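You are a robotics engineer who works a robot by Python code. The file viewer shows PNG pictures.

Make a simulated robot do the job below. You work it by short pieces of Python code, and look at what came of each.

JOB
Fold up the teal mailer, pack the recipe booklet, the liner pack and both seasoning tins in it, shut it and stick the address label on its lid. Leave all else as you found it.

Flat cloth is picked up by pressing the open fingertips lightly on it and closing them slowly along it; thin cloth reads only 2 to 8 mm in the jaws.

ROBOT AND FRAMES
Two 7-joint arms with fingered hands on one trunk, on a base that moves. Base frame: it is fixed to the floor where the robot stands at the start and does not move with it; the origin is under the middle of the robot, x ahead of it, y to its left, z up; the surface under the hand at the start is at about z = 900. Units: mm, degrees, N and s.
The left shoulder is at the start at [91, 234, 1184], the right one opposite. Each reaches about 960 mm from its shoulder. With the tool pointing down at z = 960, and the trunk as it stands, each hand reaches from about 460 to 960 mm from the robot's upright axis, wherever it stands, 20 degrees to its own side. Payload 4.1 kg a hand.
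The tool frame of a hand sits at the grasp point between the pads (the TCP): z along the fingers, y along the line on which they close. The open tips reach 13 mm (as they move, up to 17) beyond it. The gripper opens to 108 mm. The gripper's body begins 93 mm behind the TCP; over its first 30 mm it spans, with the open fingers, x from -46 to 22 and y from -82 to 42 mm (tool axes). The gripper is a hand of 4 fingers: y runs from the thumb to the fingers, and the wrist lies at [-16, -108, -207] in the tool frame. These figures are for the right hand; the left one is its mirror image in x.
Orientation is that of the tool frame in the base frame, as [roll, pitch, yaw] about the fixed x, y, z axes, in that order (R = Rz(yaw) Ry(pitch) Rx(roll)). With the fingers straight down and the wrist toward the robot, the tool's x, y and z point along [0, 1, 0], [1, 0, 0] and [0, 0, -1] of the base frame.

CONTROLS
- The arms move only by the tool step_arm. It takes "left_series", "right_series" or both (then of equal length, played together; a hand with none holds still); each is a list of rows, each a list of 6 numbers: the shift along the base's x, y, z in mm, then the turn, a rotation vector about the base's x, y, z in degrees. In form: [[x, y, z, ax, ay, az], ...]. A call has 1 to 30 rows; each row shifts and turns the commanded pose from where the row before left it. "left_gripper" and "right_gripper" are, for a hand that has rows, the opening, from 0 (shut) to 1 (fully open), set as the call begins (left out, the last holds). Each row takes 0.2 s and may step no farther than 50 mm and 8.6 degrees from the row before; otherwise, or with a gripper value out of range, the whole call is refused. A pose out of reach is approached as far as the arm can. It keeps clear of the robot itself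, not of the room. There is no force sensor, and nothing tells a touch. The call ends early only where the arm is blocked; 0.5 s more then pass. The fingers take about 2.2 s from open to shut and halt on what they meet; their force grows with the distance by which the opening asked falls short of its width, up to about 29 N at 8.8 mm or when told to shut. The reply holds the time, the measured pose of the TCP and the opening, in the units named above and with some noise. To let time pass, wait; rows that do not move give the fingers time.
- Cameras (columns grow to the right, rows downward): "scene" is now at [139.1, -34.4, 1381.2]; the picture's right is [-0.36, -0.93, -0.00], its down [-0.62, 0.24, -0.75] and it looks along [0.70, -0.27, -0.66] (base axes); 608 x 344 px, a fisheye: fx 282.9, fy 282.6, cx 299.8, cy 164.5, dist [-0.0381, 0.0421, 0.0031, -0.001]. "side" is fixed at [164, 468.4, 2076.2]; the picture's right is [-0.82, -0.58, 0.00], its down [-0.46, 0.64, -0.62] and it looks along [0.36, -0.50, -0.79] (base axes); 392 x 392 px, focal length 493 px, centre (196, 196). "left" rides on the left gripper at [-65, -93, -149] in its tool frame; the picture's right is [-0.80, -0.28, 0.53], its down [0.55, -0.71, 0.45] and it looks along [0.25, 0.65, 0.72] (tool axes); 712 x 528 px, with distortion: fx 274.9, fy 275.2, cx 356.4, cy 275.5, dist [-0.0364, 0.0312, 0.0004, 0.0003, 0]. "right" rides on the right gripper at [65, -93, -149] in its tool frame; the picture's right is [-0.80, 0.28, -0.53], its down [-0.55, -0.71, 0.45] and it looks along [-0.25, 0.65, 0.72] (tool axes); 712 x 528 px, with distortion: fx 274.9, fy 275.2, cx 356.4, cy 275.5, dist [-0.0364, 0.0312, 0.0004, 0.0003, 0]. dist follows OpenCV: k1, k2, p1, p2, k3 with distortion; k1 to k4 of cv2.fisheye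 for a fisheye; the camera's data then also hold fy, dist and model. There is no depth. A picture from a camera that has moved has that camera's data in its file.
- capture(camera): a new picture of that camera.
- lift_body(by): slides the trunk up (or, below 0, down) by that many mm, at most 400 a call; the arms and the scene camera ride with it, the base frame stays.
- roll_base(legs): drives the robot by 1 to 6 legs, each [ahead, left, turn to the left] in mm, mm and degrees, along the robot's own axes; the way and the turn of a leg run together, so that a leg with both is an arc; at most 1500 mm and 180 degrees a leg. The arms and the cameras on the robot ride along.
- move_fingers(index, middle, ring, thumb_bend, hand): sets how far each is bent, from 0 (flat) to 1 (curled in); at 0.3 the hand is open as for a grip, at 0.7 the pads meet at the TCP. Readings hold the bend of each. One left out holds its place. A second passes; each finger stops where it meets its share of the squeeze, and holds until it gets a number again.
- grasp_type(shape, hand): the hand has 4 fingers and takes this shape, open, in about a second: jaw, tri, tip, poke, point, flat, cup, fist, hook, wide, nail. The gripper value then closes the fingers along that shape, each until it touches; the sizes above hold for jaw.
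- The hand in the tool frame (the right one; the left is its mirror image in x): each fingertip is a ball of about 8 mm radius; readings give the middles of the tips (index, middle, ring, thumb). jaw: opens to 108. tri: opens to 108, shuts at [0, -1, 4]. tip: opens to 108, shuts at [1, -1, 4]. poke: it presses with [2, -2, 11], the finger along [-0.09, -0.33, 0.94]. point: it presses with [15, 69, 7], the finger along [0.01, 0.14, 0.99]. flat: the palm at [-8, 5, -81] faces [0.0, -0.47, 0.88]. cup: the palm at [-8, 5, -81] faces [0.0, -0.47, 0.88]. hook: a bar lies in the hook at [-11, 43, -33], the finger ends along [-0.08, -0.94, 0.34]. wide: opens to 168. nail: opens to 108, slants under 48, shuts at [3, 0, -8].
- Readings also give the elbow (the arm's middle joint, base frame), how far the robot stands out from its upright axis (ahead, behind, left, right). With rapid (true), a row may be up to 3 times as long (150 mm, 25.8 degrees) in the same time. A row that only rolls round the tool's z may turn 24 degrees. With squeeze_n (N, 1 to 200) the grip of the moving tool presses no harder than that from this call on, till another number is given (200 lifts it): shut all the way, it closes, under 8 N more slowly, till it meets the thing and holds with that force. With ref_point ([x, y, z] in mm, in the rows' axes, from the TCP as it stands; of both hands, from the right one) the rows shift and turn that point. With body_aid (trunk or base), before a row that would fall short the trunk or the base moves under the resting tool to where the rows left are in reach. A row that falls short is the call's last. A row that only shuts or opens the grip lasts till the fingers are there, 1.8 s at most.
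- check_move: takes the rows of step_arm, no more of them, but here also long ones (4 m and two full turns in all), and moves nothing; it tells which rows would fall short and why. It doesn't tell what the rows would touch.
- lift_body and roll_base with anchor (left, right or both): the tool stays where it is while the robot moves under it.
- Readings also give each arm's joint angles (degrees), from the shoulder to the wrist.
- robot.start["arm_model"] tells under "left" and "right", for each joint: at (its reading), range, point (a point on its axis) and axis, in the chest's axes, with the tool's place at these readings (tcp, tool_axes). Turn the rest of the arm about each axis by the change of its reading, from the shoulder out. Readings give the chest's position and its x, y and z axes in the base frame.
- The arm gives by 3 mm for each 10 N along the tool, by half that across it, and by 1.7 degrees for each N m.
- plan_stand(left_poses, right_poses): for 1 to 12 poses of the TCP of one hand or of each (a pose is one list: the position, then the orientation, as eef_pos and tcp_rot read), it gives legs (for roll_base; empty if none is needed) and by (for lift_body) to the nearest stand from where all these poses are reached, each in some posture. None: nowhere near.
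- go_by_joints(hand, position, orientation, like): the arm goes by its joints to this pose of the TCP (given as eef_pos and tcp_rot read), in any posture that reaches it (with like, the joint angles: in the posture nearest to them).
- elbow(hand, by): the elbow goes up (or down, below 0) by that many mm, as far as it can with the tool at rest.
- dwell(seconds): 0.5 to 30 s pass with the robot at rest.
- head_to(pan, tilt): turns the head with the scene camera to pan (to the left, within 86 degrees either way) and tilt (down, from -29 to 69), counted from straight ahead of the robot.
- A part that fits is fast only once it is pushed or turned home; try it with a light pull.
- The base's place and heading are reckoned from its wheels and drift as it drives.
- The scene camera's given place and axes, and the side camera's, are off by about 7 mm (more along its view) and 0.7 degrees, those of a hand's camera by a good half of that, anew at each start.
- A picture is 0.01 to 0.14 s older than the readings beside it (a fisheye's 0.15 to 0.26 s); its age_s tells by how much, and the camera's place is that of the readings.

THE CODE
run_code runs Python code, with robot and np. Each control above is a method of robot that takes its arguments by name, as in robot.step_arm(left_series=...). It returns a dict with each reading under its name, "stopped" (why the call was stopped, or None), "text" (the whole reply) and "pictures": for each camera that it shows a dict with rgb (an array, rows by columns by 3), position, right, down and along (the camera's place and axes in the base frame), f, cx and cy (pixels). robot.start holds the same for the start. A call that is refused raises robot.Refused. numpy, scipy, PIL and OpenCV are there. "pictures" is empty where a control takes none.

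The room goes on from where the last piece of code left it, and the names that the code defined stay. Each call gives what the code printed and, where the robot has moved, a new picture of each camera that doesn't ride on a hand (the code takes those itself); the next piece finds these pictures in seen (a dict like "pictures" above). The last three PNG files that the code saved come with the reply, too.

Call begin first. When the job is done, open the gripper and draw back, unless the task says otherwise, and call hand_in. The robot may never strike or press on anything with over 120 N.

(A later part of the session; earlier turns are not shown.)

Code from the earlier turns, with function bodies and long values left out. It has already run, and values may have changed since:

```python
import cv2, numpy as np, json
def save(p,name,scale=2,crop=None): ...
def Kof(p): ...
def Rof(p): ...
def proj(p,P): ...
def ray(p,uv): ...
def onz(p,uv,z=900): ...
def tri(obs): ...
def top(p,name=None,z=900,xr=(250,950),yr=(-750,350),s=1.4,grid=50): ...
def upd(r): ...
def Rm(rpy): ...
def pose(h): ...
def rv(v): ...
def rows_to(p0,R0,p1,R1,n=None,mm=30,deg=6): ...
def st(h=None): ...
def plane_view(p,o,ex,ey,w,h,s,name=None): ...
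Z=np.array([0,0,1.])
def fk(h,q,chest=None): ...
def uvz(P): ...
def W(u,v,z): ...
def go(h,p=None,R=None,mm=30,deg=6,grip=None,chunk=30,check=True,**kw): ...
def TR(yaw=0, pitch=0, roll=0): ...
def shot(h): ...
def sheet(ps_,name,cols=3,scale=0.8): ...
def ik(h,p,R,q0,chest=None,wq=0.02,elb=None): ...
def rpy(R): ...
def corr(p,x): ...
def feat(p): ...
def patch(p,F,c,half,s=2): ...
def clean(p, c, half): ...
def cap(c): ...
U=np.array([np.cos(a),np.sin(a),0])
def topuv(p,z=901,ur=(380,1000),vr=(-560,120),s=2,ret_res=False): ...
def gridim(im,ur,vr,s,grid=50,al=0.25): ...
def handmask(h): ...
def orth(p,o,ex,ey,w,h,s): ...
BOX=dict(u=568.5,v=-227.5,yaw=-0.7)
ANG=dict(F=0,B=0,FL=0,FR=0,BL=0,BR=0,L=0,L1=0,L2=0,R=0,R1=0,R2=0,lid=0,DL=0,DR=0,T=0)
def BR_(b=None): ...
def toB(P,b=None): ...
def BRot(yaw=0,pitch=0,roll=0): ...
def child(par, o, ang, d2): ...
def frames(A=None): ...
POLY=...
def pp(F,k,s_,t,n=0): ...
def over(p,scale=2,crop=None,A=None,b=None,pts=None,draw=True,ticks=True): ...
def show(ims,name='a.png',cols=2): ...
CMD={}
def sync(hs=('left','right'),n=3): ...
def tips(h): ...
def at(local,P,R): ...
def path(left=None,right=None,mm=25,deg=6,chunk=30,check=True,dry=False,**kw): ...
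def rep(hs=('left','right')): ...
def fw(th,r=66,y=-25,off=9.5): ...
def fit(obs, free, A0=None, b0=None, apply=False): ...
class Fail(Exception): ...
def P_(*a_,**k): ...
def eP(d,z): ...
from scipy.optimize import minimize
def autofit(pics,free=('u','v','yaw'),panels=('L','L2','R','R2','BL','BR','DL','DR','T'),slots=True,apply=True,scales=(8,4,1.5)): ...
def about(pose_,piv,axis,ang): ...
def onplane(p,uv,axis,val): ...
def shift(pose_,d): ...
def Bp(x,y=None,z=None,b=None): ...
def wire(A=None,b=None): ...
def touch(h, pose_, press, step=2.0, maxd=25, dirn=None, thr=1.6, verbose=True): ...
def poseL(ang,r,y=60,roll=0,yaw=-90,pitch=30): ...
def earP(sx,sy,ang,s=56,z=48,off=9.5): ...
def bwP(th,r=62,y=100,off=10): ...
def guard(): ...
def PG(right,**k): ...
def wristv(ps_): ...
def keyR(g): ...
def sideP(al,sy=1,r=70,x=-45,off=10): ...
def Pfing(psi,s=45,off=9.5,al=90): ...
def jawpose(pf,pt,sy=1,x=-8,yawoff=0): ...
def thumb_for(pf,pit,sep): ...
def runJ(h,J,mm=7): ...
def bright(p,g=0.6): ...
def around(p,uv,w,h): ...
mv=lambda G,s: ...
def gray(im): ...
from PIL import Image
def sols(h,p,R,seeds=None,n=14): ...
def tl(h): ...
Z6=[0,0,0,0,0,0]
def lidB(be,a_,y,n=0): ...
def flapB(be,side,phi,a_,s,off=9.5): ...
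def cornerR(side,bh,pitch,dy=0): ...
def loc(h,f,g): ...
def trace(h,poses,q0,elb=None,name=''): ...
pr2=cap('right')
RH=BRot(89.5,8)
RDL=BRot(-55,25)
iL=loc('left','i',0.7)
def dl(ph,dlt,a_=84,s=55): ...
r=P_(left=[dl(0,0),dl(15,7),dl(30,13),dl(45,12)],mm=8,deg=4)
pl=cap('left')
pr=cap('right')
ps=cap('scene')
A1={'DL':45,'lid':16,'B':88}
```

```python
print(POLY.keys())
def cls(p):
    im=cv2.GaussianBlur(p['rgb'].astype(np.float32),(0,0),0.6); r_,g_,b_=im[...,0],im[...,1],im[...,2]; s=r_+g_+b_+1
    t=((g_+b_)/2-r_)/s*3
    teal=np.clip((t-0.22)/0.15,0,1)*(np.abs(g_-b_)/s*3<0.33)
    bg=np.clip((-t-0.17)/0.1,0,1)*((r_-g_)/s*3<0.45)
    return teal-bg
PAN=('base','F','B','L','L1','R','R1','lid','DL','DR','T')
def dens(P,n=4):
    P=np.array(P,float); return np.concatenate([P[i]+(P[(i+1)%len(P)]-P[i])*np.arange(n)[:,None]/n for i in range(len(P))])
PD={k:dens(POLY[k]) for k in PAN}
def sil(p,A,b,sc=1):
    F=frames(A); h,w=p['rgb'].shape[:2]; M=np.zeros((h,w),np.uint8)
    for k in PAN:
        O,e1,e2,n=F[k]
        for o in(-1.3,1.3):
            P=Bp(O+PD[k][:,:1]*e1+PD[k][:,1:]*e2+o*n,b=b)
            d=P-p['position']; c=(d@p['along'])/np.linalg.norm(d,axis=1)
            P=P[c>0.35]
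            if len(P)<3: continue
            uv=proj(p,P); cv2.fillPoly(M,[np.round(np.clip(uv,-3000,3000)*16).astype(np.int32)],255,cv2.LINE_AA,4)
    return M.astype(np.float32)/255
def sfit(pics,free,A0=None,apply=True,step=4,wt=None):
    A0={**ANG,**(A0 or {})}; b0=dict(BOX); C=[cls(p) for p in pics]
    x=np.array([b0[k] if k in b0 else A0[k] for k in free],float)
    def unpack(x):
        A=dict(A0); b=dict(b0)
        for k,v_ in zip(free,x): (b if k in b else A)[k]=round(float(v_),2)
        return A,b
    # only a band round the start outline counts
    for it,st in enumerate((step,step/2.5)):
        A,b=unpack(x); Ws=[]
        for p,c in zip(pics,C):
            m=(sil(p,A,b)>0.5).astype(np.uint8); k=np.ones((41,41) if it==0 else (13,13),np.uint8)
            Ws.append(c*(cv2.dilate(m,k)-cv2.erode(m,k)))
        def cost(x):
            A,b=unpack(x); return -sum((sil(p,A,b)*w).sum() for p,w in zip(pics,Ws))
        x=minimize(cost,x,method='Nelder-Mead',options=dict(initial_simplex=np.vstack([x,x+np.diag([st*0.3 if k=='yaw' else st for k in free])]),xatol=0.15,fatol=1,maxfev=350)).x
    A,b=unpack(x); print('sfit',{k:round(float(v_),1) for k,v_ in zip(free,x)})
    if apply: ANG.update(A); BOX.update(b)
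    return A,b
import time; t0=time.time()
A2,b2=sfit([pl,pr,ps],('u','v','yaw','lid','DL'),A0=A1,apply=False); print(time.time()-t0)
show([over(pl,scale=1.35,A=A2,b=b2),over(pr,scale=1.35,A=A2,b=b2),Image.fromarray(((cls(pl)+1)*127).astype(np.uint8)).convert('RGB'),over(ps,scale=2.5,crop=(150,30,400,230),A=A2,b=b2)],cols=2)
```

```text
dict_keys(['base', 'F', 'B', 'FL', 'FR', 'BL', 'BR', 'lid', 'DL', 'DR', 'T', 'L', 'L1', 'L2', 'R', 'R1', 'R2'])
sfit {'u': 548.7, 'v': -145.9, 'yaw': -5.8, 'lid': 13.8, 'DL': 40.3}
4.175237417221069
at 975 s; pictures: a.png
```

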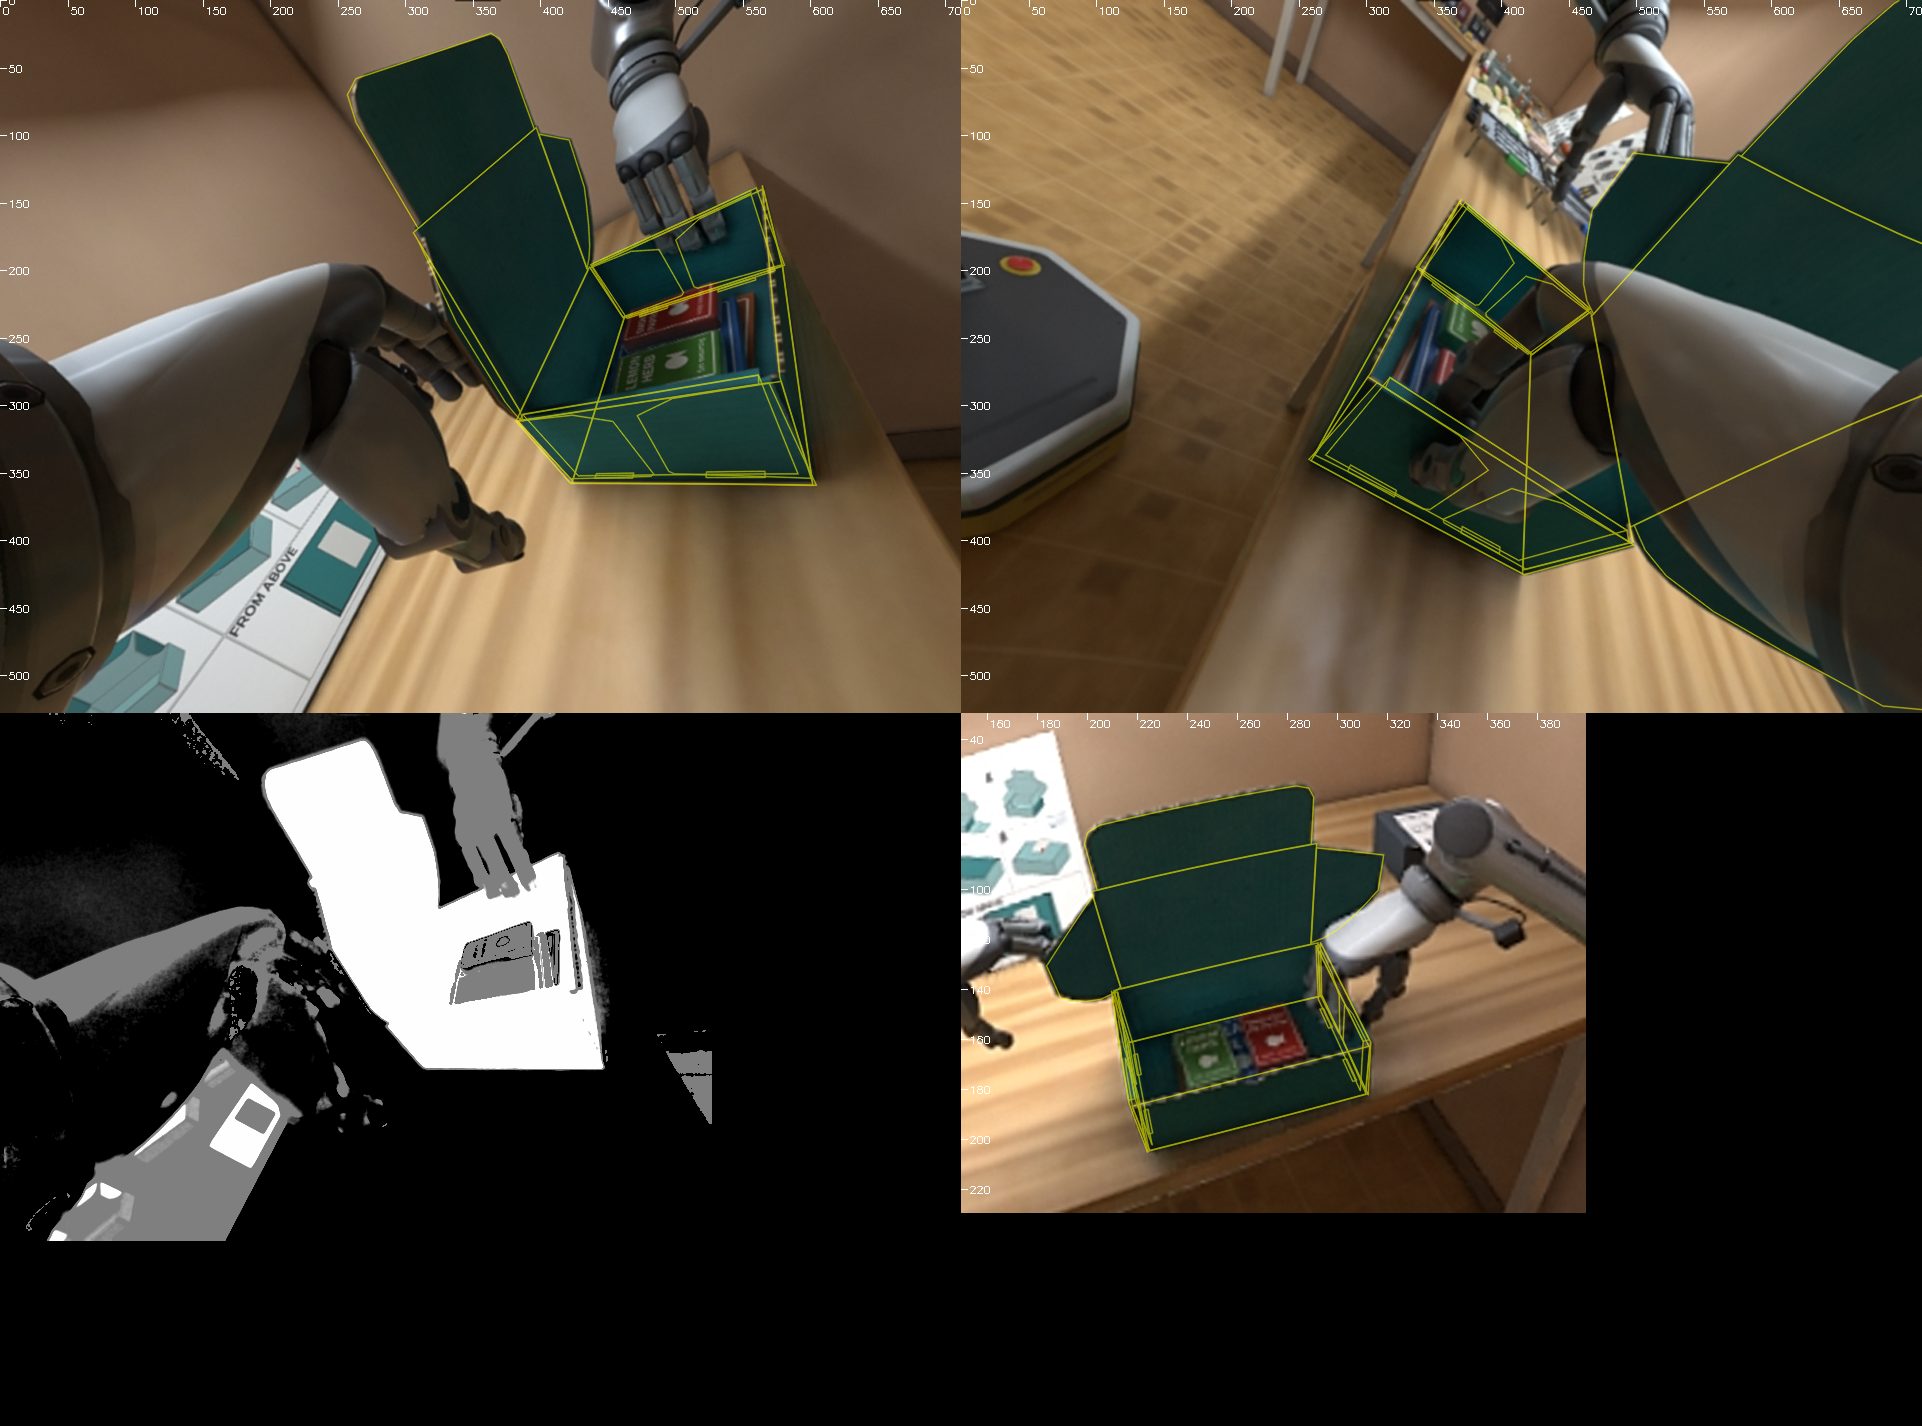

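```python
_cls0=cls
HM=np.zeros((528,712),np.uint8); cv2.fillPoly(HM,[np.array([(0,250),(243,188),(288,200),(358,250),(372,320),(402,400),(398,465),(320,480),(230,345),(100,475),(55,528),(0,528)])],1)
def cls(p):
    c=_cls0(p)
    if p['hand'] in('left','right'):
        m=HM if p['hand']=='left' else HM[:,::-1]
        c=np.where(m>0,np.maximum(c,0),c)
    return c
BOX.update(b2); ANG.update(A2)
r=P_(left=[dl(60,10),dl(75,6),dl(88,3,s=52)],mm=8,deg=4); rep()
pl=cap('left'); pr=cap('right'); ps=cap('scene')
A2,b2=sfit([pl,pr,ps],('u','v','yaw','lid','DL'),A0={'DL':85,'lid':6},apply=False)
show([over(pl,scale=1.35,A=A2,b=b2),over(pr,scale=1.35,A=A2,b=b2),over(ps,scale=3.5,crop=(150,30,400,230),A=A2,b=b2),over(ps,scale=3.5,crop=(150,30,400,230),draw=False)],cols=2)
```

```text
left tcpB [ 10.6 162.4 148.2] err [1.1 0.2 0.1] [ 0.1 -0.2  0. ] elb [ 312.  473. 1170.] q [ 34  65 -43 122  50 -32  22] w 75.4
   tipsB [[26.5, 121.7, 163.4], [41.6, 131.8, 163.0], [56.9, 143.3, 168.2], [-7.7, 199.3, 125.7]] [0.42, 0.42, 0.42, 0.42]
right tcpB [ -37.  -118.2   65.7] err [-0.9 -1.6  2.7] [-0.3 -0.2  0.3] elb [ 164. -488. 1133.] q [ 52  37 -41  88  97 -76 -54] w 0.5
   tipsB [[-46.6, -110.0, 62.0], [-26.6, -110.4, 62.5], [-9.2, -109.2, 66.9], [-36.7, -129.5, 61.5]] [0.69, 0.7, 0.7, 0.67]
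sfit {'u': 548.7, 'v': -147.7, 'yaw': -5.0, 'lid': 6.2, 'DL': 84.6}
at 977 s; pictures: scene, side, a.png
```

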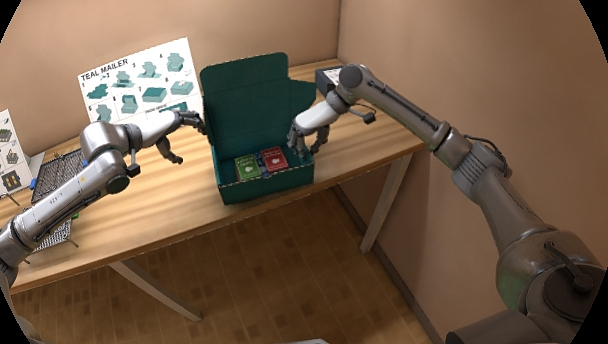

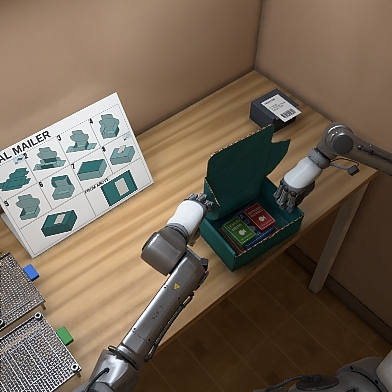

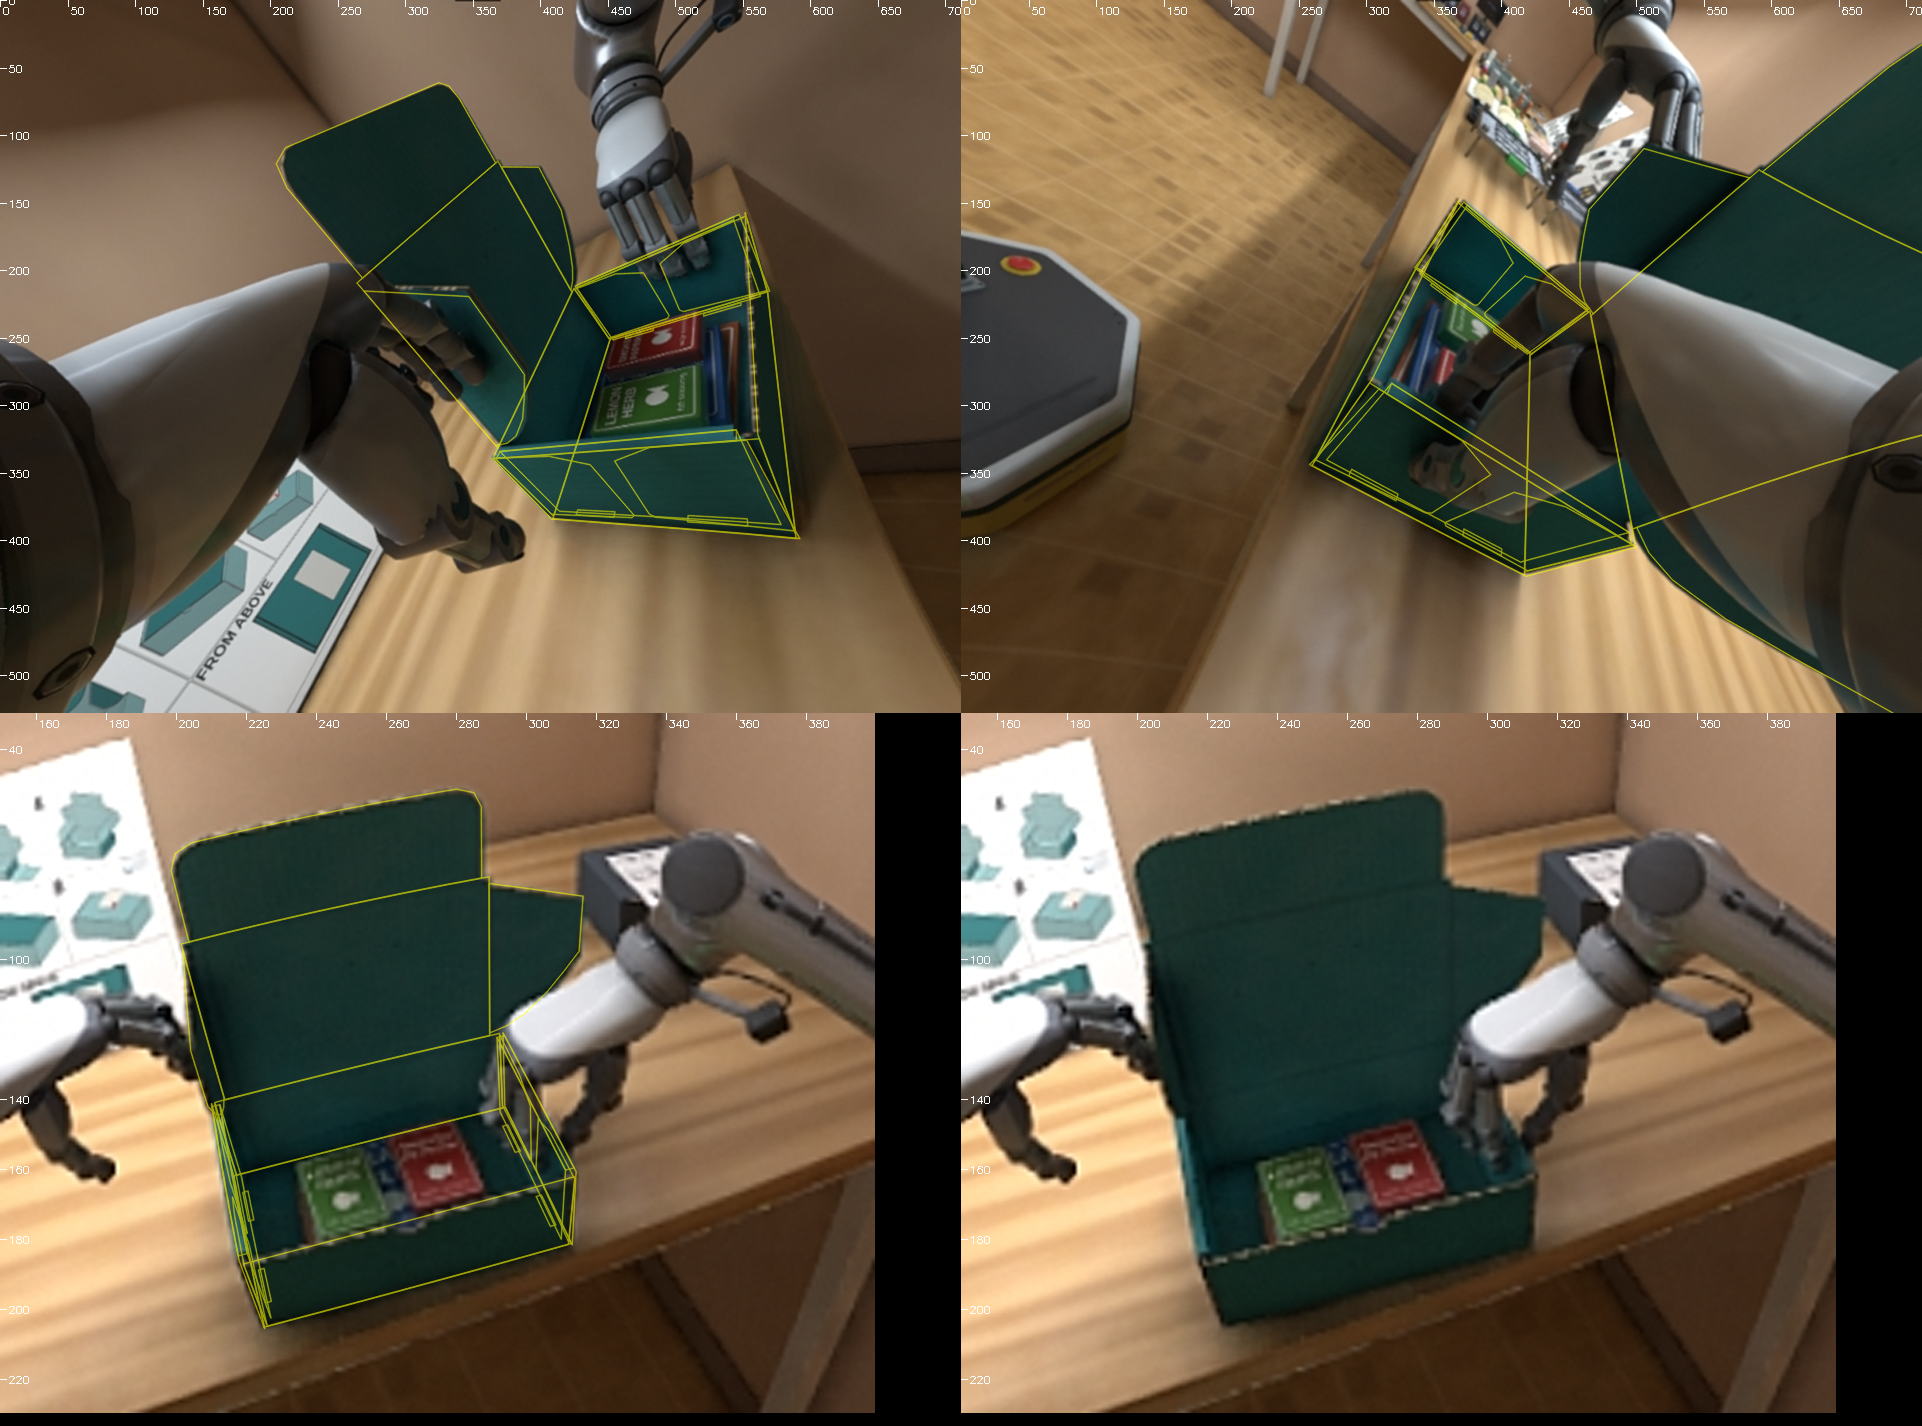

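```python
BOX.update(b2); ANG.update(A2)
r=P_(left=[at(iL,Bp(10,150,165),RDL),at(iL,Bp(-20,175,165),RDL)],mm=12,deg=4)
pl=cap('left'); pr=cap('right'); ps=cap('scene')
A2,b2=sfit([pl,pr,ps],('u','v','yaw','lid','DL'),A0={'DL':54,'lid':4},apply=True)
LH=BRot(-89.5,8)
r=P_(left=[(Bp(-50,150,140),BRot(-80,10)),(Bp(-50,118.5,120),LH)],mm=15,deg=4,left_gripper=0.3)
r=P_(left=[(Bp(-50,118.5,66),LH)],mm=10); rep(('left',))
pl2=cap('left')
show([over(pl,scale=1.35),over(pl2,scale=1.35)],cols=2)
```

```text
sfit {'u': 549.2, 'v': -146.4, 'yaw': -5.4, 'lid': 6.1, 'DL': 57.5}
left tcpB [-47.8 118.6  67.2] err [2.2 0.1 1.2] [ 0.1 -0.3 -0.1] elb [ 378.  410. 1208.] q [ 52  61 -61 114  91 -44 -24] w 32.8
   tipsB [[-55.2, 94.0, 66.2], [-38.9, 94.4, 66.7], [-19.6, 95.3, 70.7], [-46.6, 142.0, 61.3]] [0.58, 0.58, 0.58, 0.57]
at 983 s; pictures: scene, side, a.png
```

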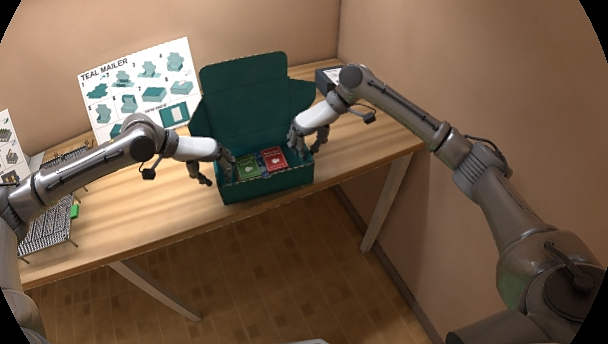

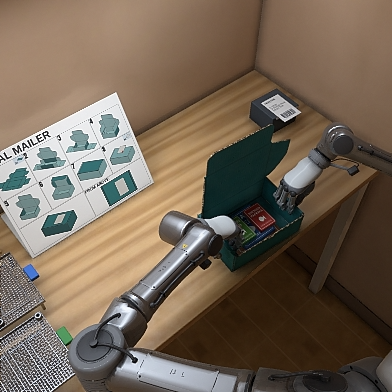

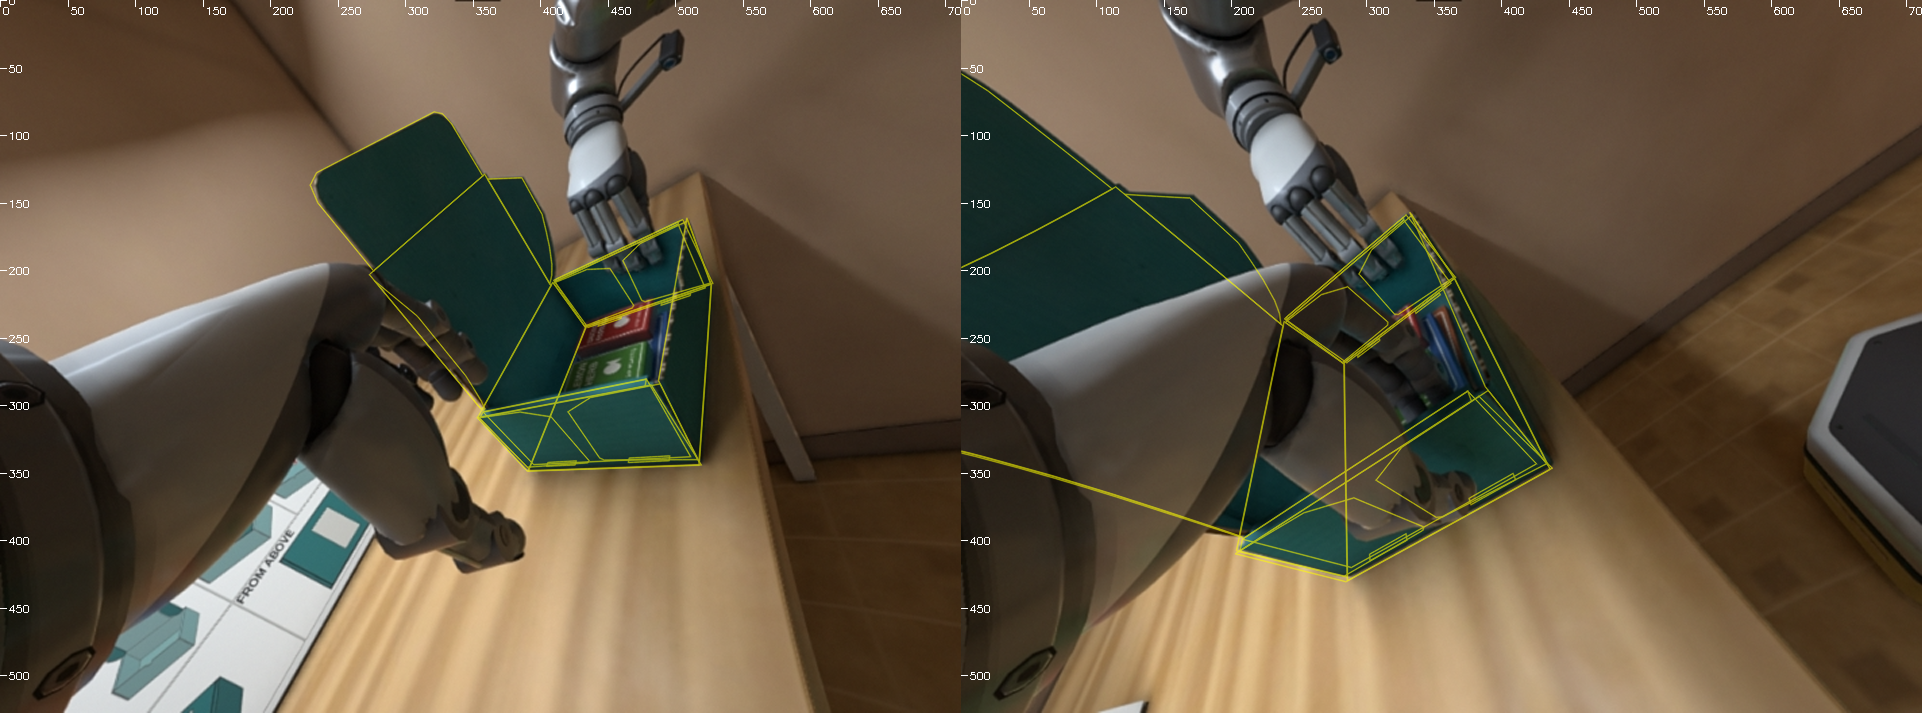

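```python
r=P_(left=[(Bp(-50,117,66),LH)],mm=5)
r=robot.step_arm(left_series=[Z6]*6,left_gripper=0.0,squeeze_n=22); upd(r); rep(('left',))
d=U*20
r=P_(left=[shift(CMD['left'],d)],right=[shift(CMD['right'],d+Z*3)],mm=5); BOX['u']+=20
r=P_(left=[shift(CMD['left'],-Z*3)],mm=3); rep()
r=robot.step_arm(right_series=[Z6]*5,right_gripper=0.3); upd(r)
PG([shift(CMD['right'],Z*55)],mm=15)
RDR=BRot(55,25); iR=loc('right','i',0.7)
PG([at(iR,Bp(-20,-190,175),BRot(65,20))],mm=18,deg=4,right_gripper=0.7); rep(('right',))
pl=cap('left'); pr=cap('right'); ps=cap('scene')
A2,b2=sfit([pl,pr,ps],('u','v','yaw','lid','DL'),apply=True)
show([over(pl,scale=1.35),over(pr,scale=1.35)],cols=2)
```

```text
left tcpB [-51.3 116.7  68.4] err [-1.3 -0.3  2.4] [ 0.  -0.2 -0.3] elb [ 375.  412. 1208.] q [ 53  60 -61 114  91 -44 -24] w 3.1
   tipsB [[-57.0, 108.7, 64.6], [-41.8, 107.9, 65.7], [-23.9, 107.7, 68.7], [-52.2, 127.4, 63.9]] [0.69, 0.69, 0.69, 0.67]
left tcpB [-50.1 116.   67. ] err [-0.1 -1.   4. ] [ 0.1 -0.4 -0.1] elb [ 382.  403. 1206.] q [ 53  59 -60 110  94 -45 -28] w 2.7
   tipsB [[-59.1, 106.9, 63.1], [-40.7, 107.2, 64.3], [-22.8, 107.0, 67.3], [-51.6, 127.0, 62.4]] [0.69, 0.69, 0.69, 0.67]
right tcpB [ -38.1 -116.1   67.5] err [-0.7 -0.2  1.5] [-0.2  0.1  0.2] elb [ 183. -472. 1137.] q [ 54  35 -41  82  97 -77 -56] w 1.2
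   tipsB [[-45.8, -108.7, 63.2], [-29.1, -107.9, 65.2], [-10.2, -107.3, 68.6], [-38.3, -127.3, 62.8]] [0.69, 0.7, 0.7, 0.67]
right tcpB [ -32.2 -233.5  165.5] err [-1.3  0.1  2.3] [-0.1 -0.   0.2] elb [ 102. -551. 1155.] q [ 47  49 -26  90 103 -68 -44] w 76.6
   tipsB [[-21.4, -190.5, 176.1], [-4.7, -198.1, 177.5], [10.0, -205.7, 181.7], [-44.9, -273.5, 147.1]] [0.42, 0.42, 0.42, 0.41]
sfit {'u': 568.5, 'v': -148.0, 'yaw': -5.2, 'lid': 5.6, 'DL': 57.0}
at 996 s; pictures: scene, side, a.png
```

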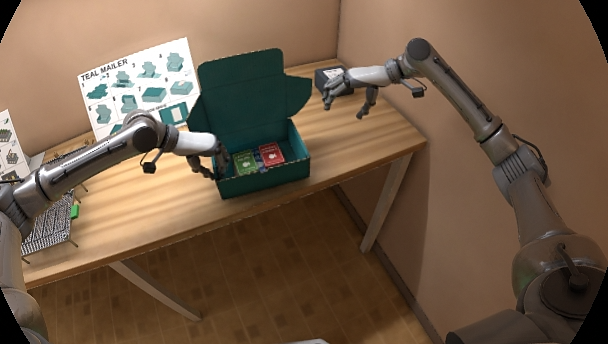

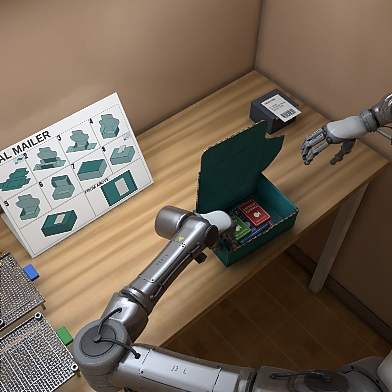

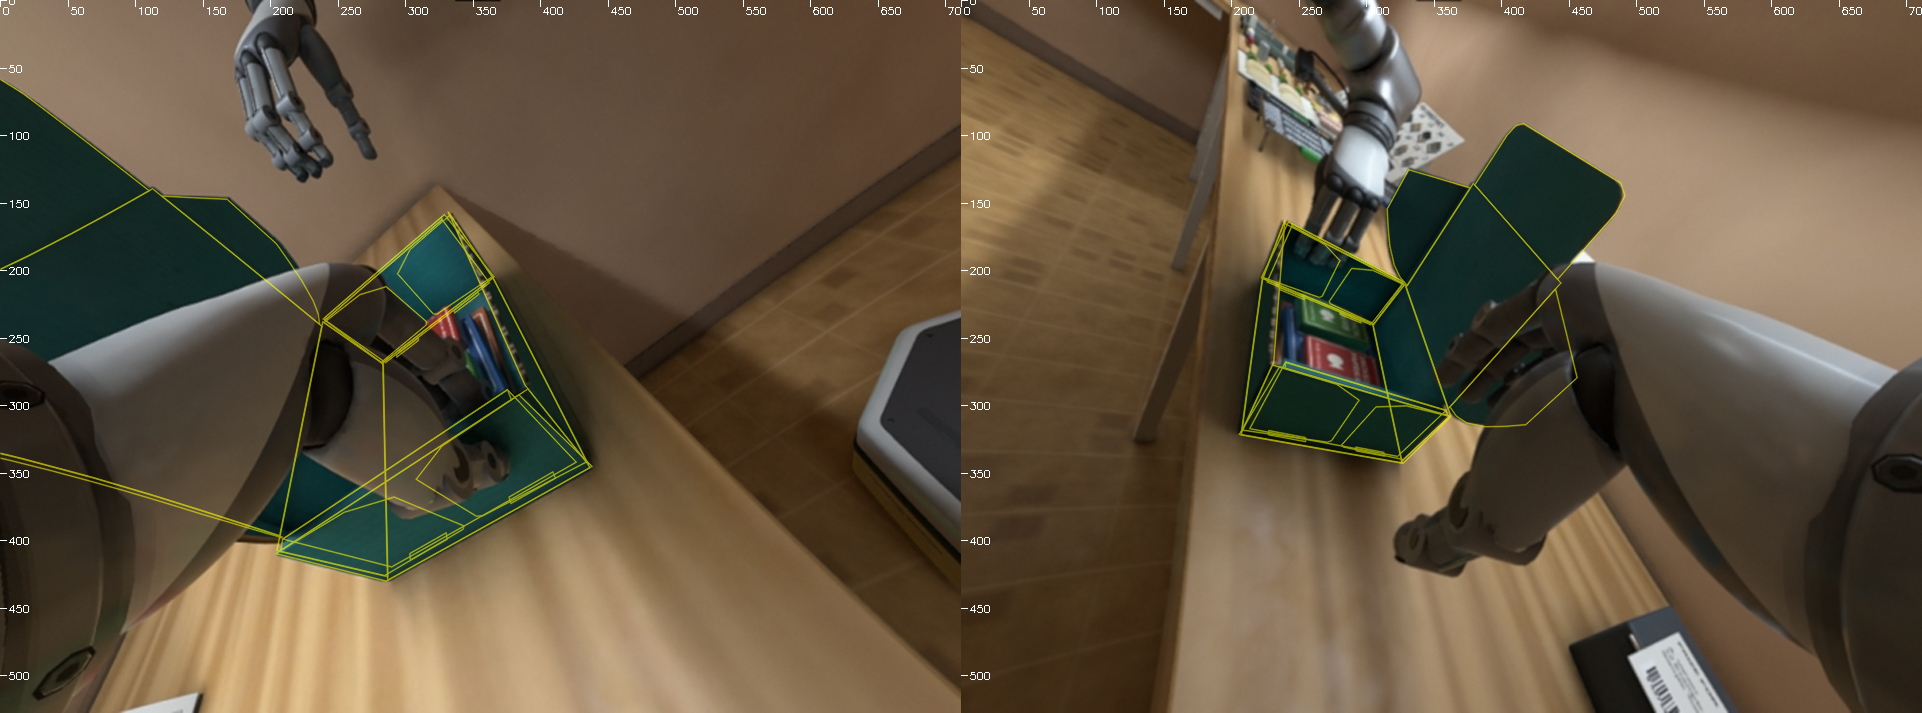

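```python
RDR=BRot(55,25)
PG([at(iR,Bp(45,-222,178),RDR),at(iR,Bp(106,-215,175),RDR),at(iR,Bp(106,-168,172),RDR)],mm=18,deg=4); rep(('right',))
pr0=cap('right')
def dr(ph,dlt,a_=84,s=55): return at(iR,Bp(flapB(90-dlt,-1,ph,a_,s)),RDR)
PG([dr(0,0),dr(15,7),dr(30,13),dr(45,13)],mm=8,deg=4); rep()
pl=cap('left'); pr=cap('right'); ps=cap('scene')
A2,b2=sfit([pl,pr,ps],('u','v','yaw','lid','DR'),A0={'DR':42,'lid':14},apply=True)
show([over(pl,scale=1.35),over(pr,scale=1.35)],cols=2)
```

```text
right tcpB [  88.7 -208.7  156.8] err [ 0.4 -0.6  0.4] [-0.1  0.3  0.2] elb [ 191. -489. 1164.] q [ 57  37 -29  68  98 -61 -47] w 76.6
   tipsB [[106.3, -169.1, 171.0], [121.4, -179.7, 172.4], [134.3, -189.9, 176.5], [70.2, -244.5, 135.0]] [0.42, 0.42, 0.42, 0.41]
left tcpB [-48.3 118.1  66.5] err [ 0.7 -0.8  3.5] [ 0.2 -0.3 -0.2] elb [ 383.  404. 1203.] q [ 54  59 -60 110  94 -45 -28] w 3.8
   tipsB [[-57.4, 109.0, 62.7], [-40.1, 108.6, 63.9], [-20.3, 108.7, 67.3], [-49.8, 129.9, 63.4]] [0.69, 0.69, 0.69, 0.66]
right tcpB [  14.4 -197.7  142.4] err [-0.2 -1.5  0.9] [ 0.1  0.2 -0.1] elb [ 119. -524. 1126.] q [ 46  44 -29  90  94 -56 -36] w 75.9
   tipsB [[31.8, -157.7, 157.5], [47.2, -168.9, 158.1], [60.1, -179.2, 162.2], [-4.3, -233.3, 120.5]] [0.42, 0.42, 0.42, 0.41]
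sfit {'u': 567.5, 'v': -147.1, 'yaw': -6.3, 'lid': 17.2, 'DR': 38.9}
at 1004 s; pictures: scene, side, a.png
```

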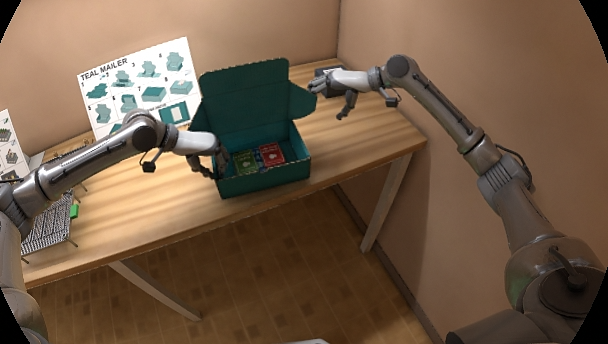

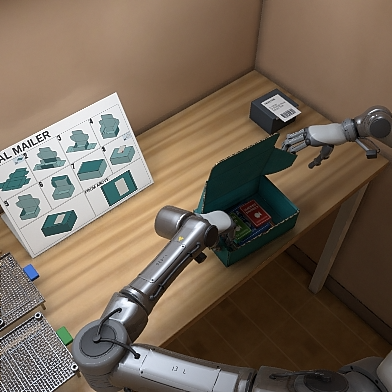

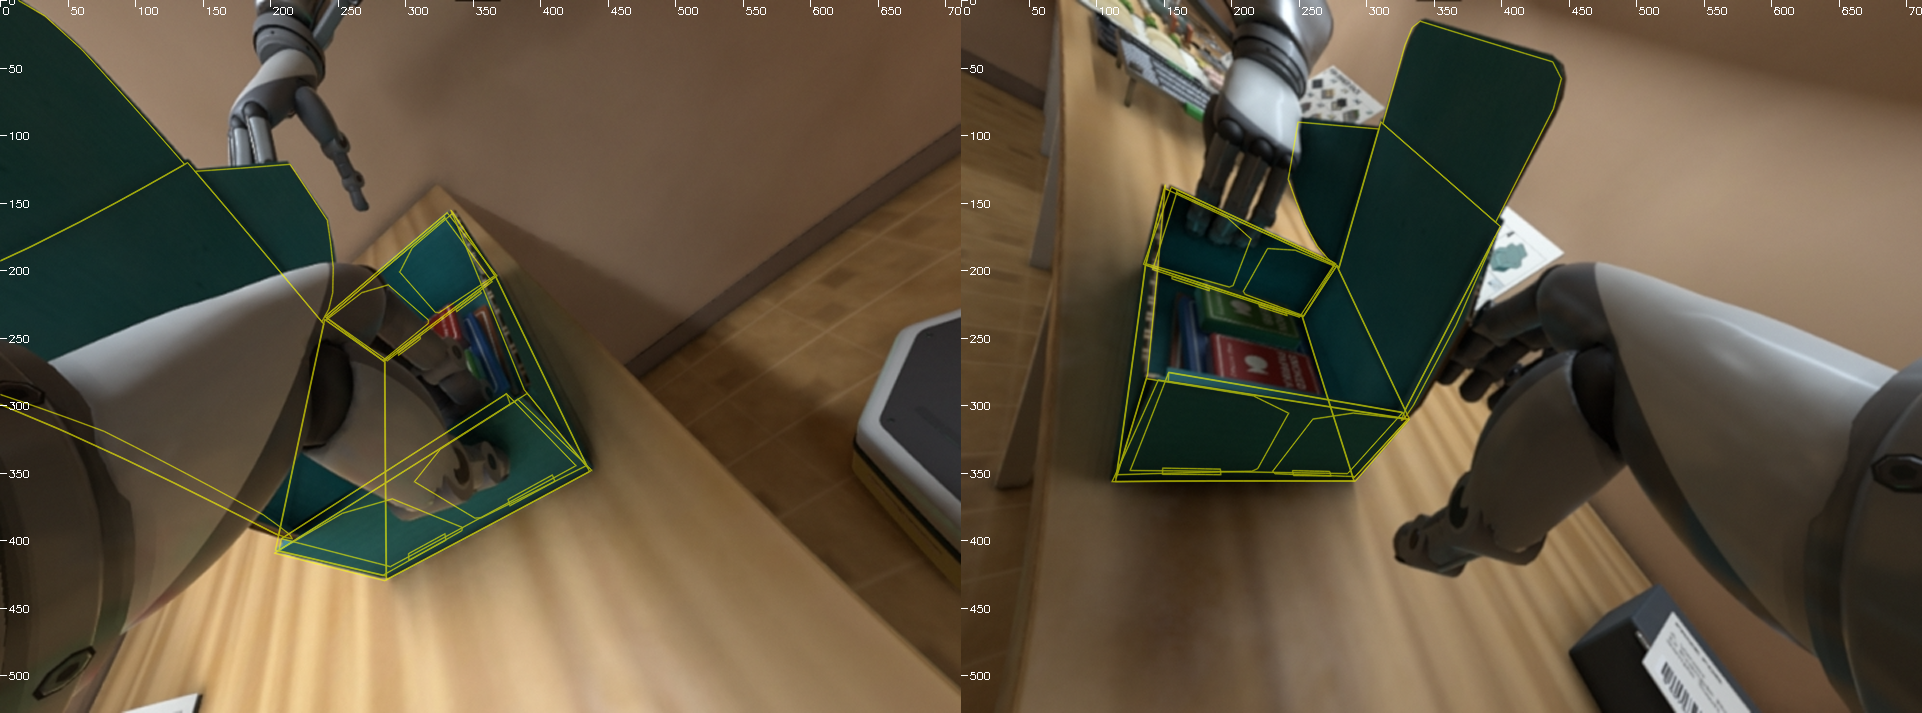

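```python
PG([dr(60,11),dr(75,7),dr(88,4,s=52)],mm=8,deg=4); rep()
pl=cap('left'); pr=cap('right'); ps=cap('scene')
A2,b2=sfit([pl,pr,ps],('u','v','yaw','lid','DR'),A0={'DR':85,'lid':7},apply=True)
show([over(pl,scale=1.35),over(pr,scale=1.35),over(ps,scale=3.5,crop=(150,30,400,230)),over(ps,scale=3.5,crop=(150,30,400,230),draw=False)],cols=2)
```

```text
left tcpB [-49.5 116.8  66.4] err [ 0.7 -0.4  3.4] [ 0.2 -0.3 -0.2] elb [ 383.  405. 1208.] q [ 54  59 -60 110  94 -45 -28] w 3.7
   tipsB [[-58.7, 109.0, 62.7], [-39.7, 108.6, 64.1], [-21.4, 107.7, 67.9], [-49.0, 128.5, 62.6]] [0.7, 0.69, 0.69, 0.66]
right tcpB [   6.3 -163.6  147.7] err [-1.9 -1.4  0.6] [-0.1  0.4  0.1] elb [ 114. -523. 1121.] q [ 45  43 -31  96  89 -54 -29] w 75.9
   tipsB [[22.7, -122.8, 163.2], [38.5, -134.0, 163.2], [51.6, -144.0, 167.3], [-11.7, -199.6, 126.0]] [0.42, 0.42, 0.42, 0.41]
sfit {'u': 565.8, 'v': -146.0, 'yaw': -6.8, 'lid': 7.6, 'DR': 86.8}
at 1007 s; pictures: scene, side, a.png
```

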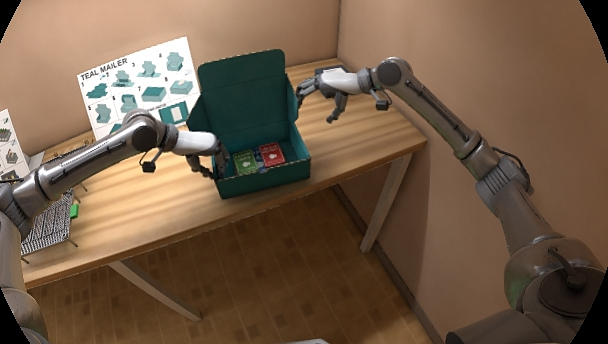

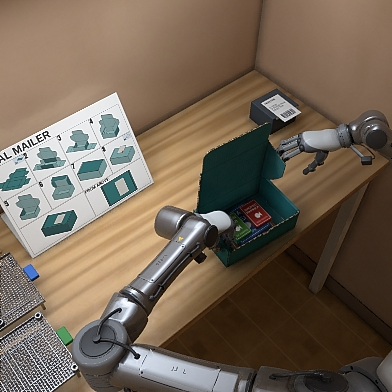

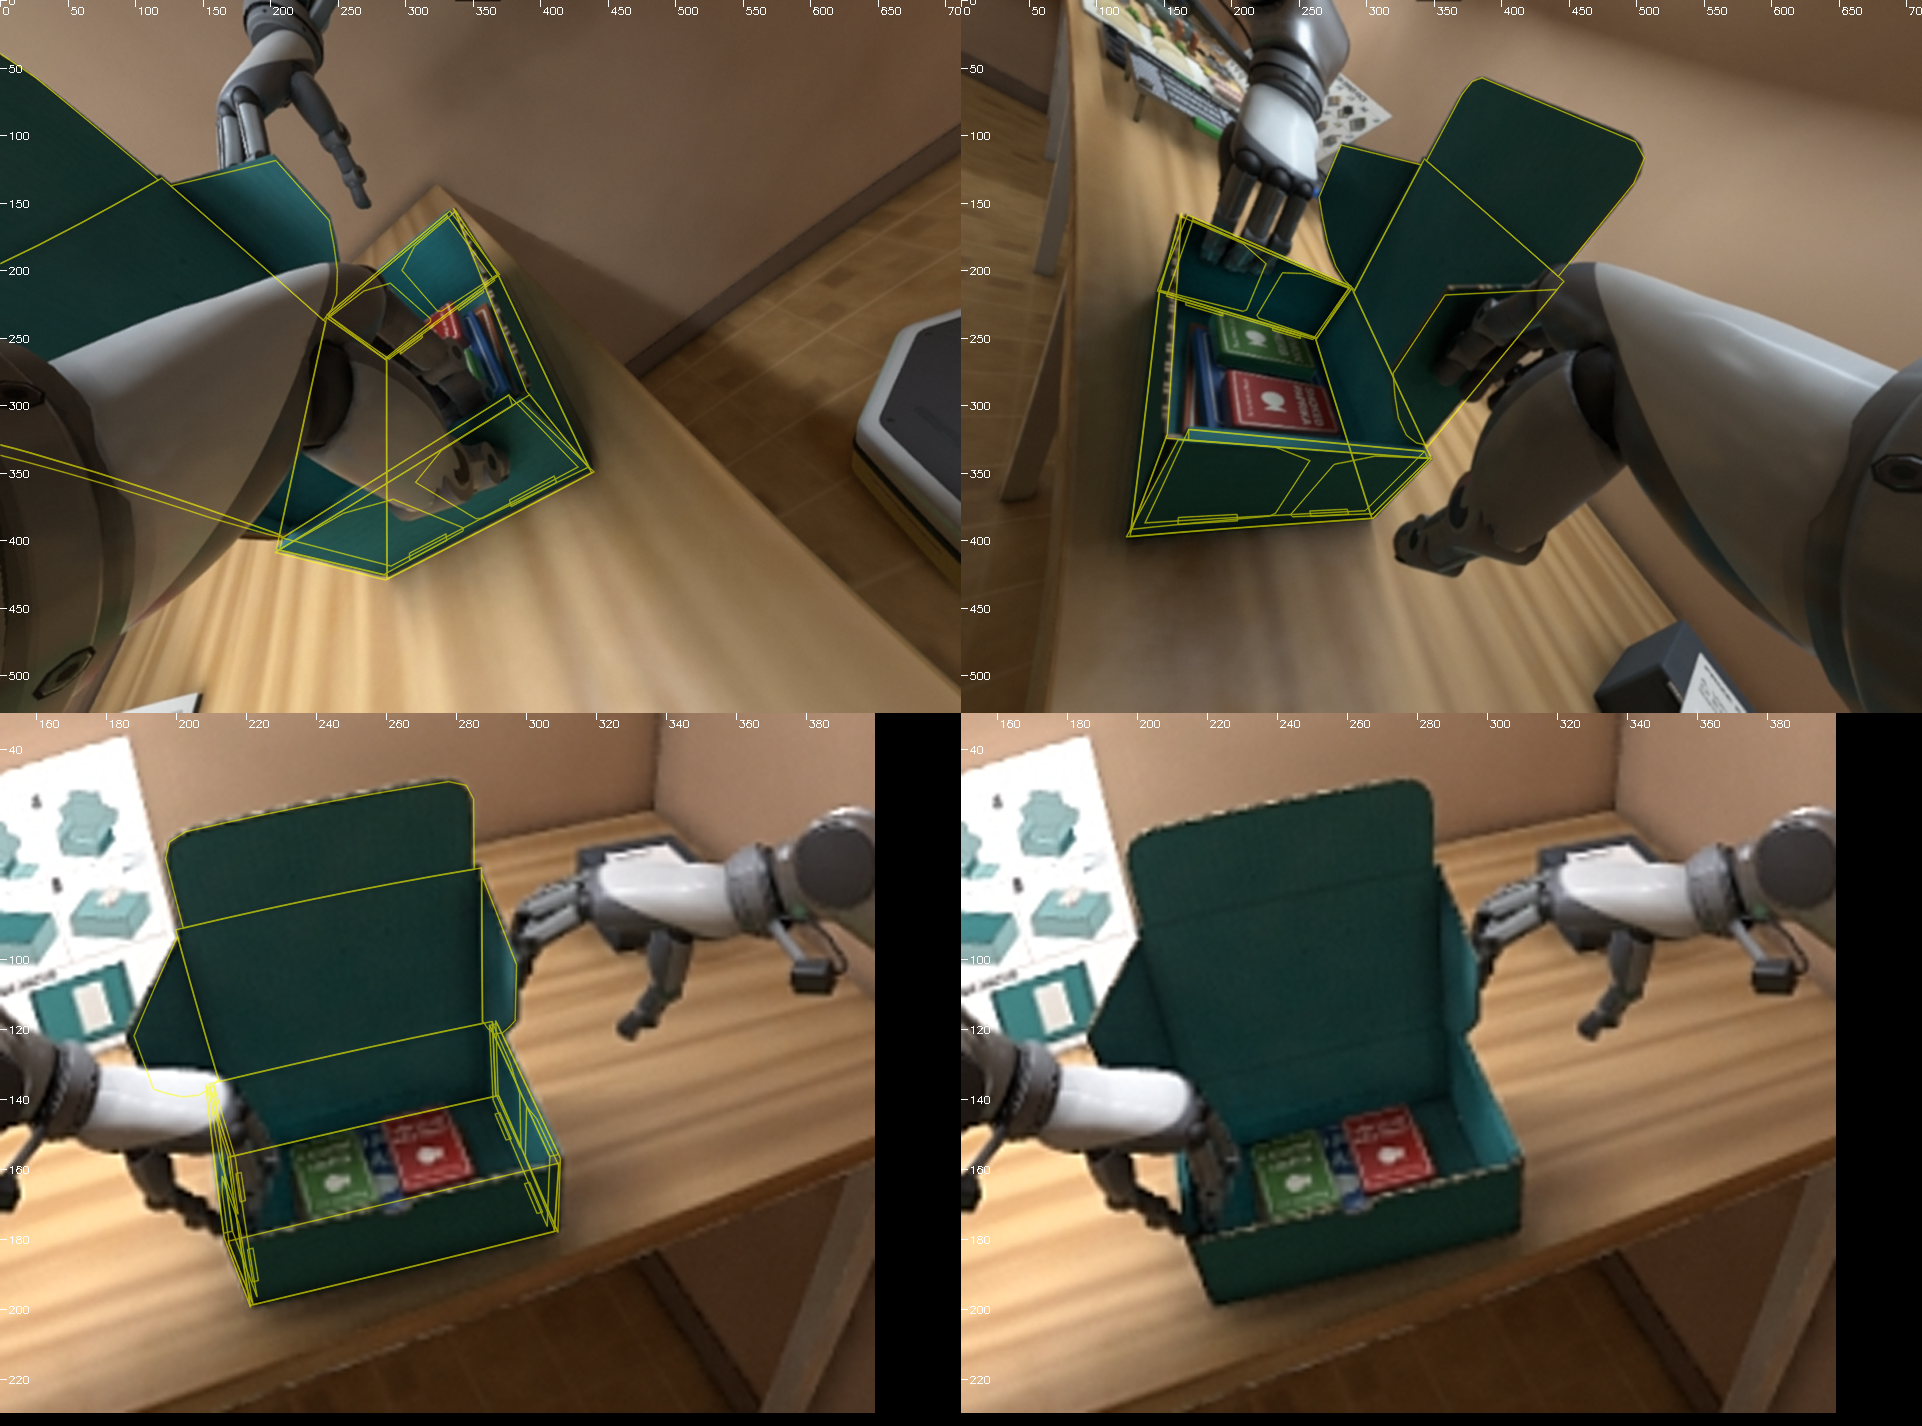

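```python
RDR2=BRot(60,40)
PG([dr(70,3,s=52),at(iR,Bp(flapB(86,-1,55,95,45,off=20)),RDR)],mm=8,deg=4)
PG([at(iR,Bp(flapB(86,-1,55,110,38,off=24)),RDR2)],mm=8,deg=4); rep(('right',))
r=P_(left=[shift(CMD['left'],Z*3)],mm=3)
r=robot.step_arm(left_series=[Z6]*5,left_gripper=0.36); upd(r)
r=P_(left=[shift(CMD['left'],Z*60)],mm=15)
tL=loc('left','t',0.36)
wp=[(Bp(-50,230,160),BRot(-90,25)),(Bp(10,250,185),cornerR(1,45,48)),at(tL,Bp(flapB(86,1,57,110,38,off=11.5)+[0,65,0]),cornerR(1,86,58))]
r=P_(left=wp,mm=20,deg=5); rep(('left',))
pl=cap('left'); pr=cap('right'); ps=cap('scene')
A2,b2=sfit([pl,pr,ps],('u','v','yaw','lid','DR','DL'),A0={'DR':56,'lid':6},apply=True)
show([over(pl,scale=1.35),over(pr,scale=1.35)],cols=2)
```

```text
right tcpB [  45.4 -189.6  165.6] err [-0.7 -0.9  0.8] [-0.   0.2 -0.2] elb [ 129. -502. 1109.] q [ 44  38 -20  81 107 -57 -53] w 76.9
   tipsB [[56.6, -152.3, 190.3], [72.9, -162.8, 191.7], [86.1, -172.8, 195.4], [33.4, -220.6, 134.1]] [0.42, 0.42, 0.42, 0.41]
left tcpB [ 74.6 193.3 199.2] err [ 1.1 -0.7  2. ] [-0.1  0.  -0.4] elb [ 379.  356. 1142.] q [ 46  46 -23  57 142 -72   1] w 38.6
   tipsB [[94.6, 174.7, 209.8], [95.5, 175.2, 191.0], [100.4, 179.1, 173.4], [49.5, 205.7, 195.4]] [0.56, 0.55, 0.56, 0.55]
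sfit {'u': 565.4, 'v': -144.3, 'yaw': -6.4, 'lid': 6.3, 'DR': 55.6, 'DL': 57.9}
at 1021 s; pictures: scene, side, a.png
```

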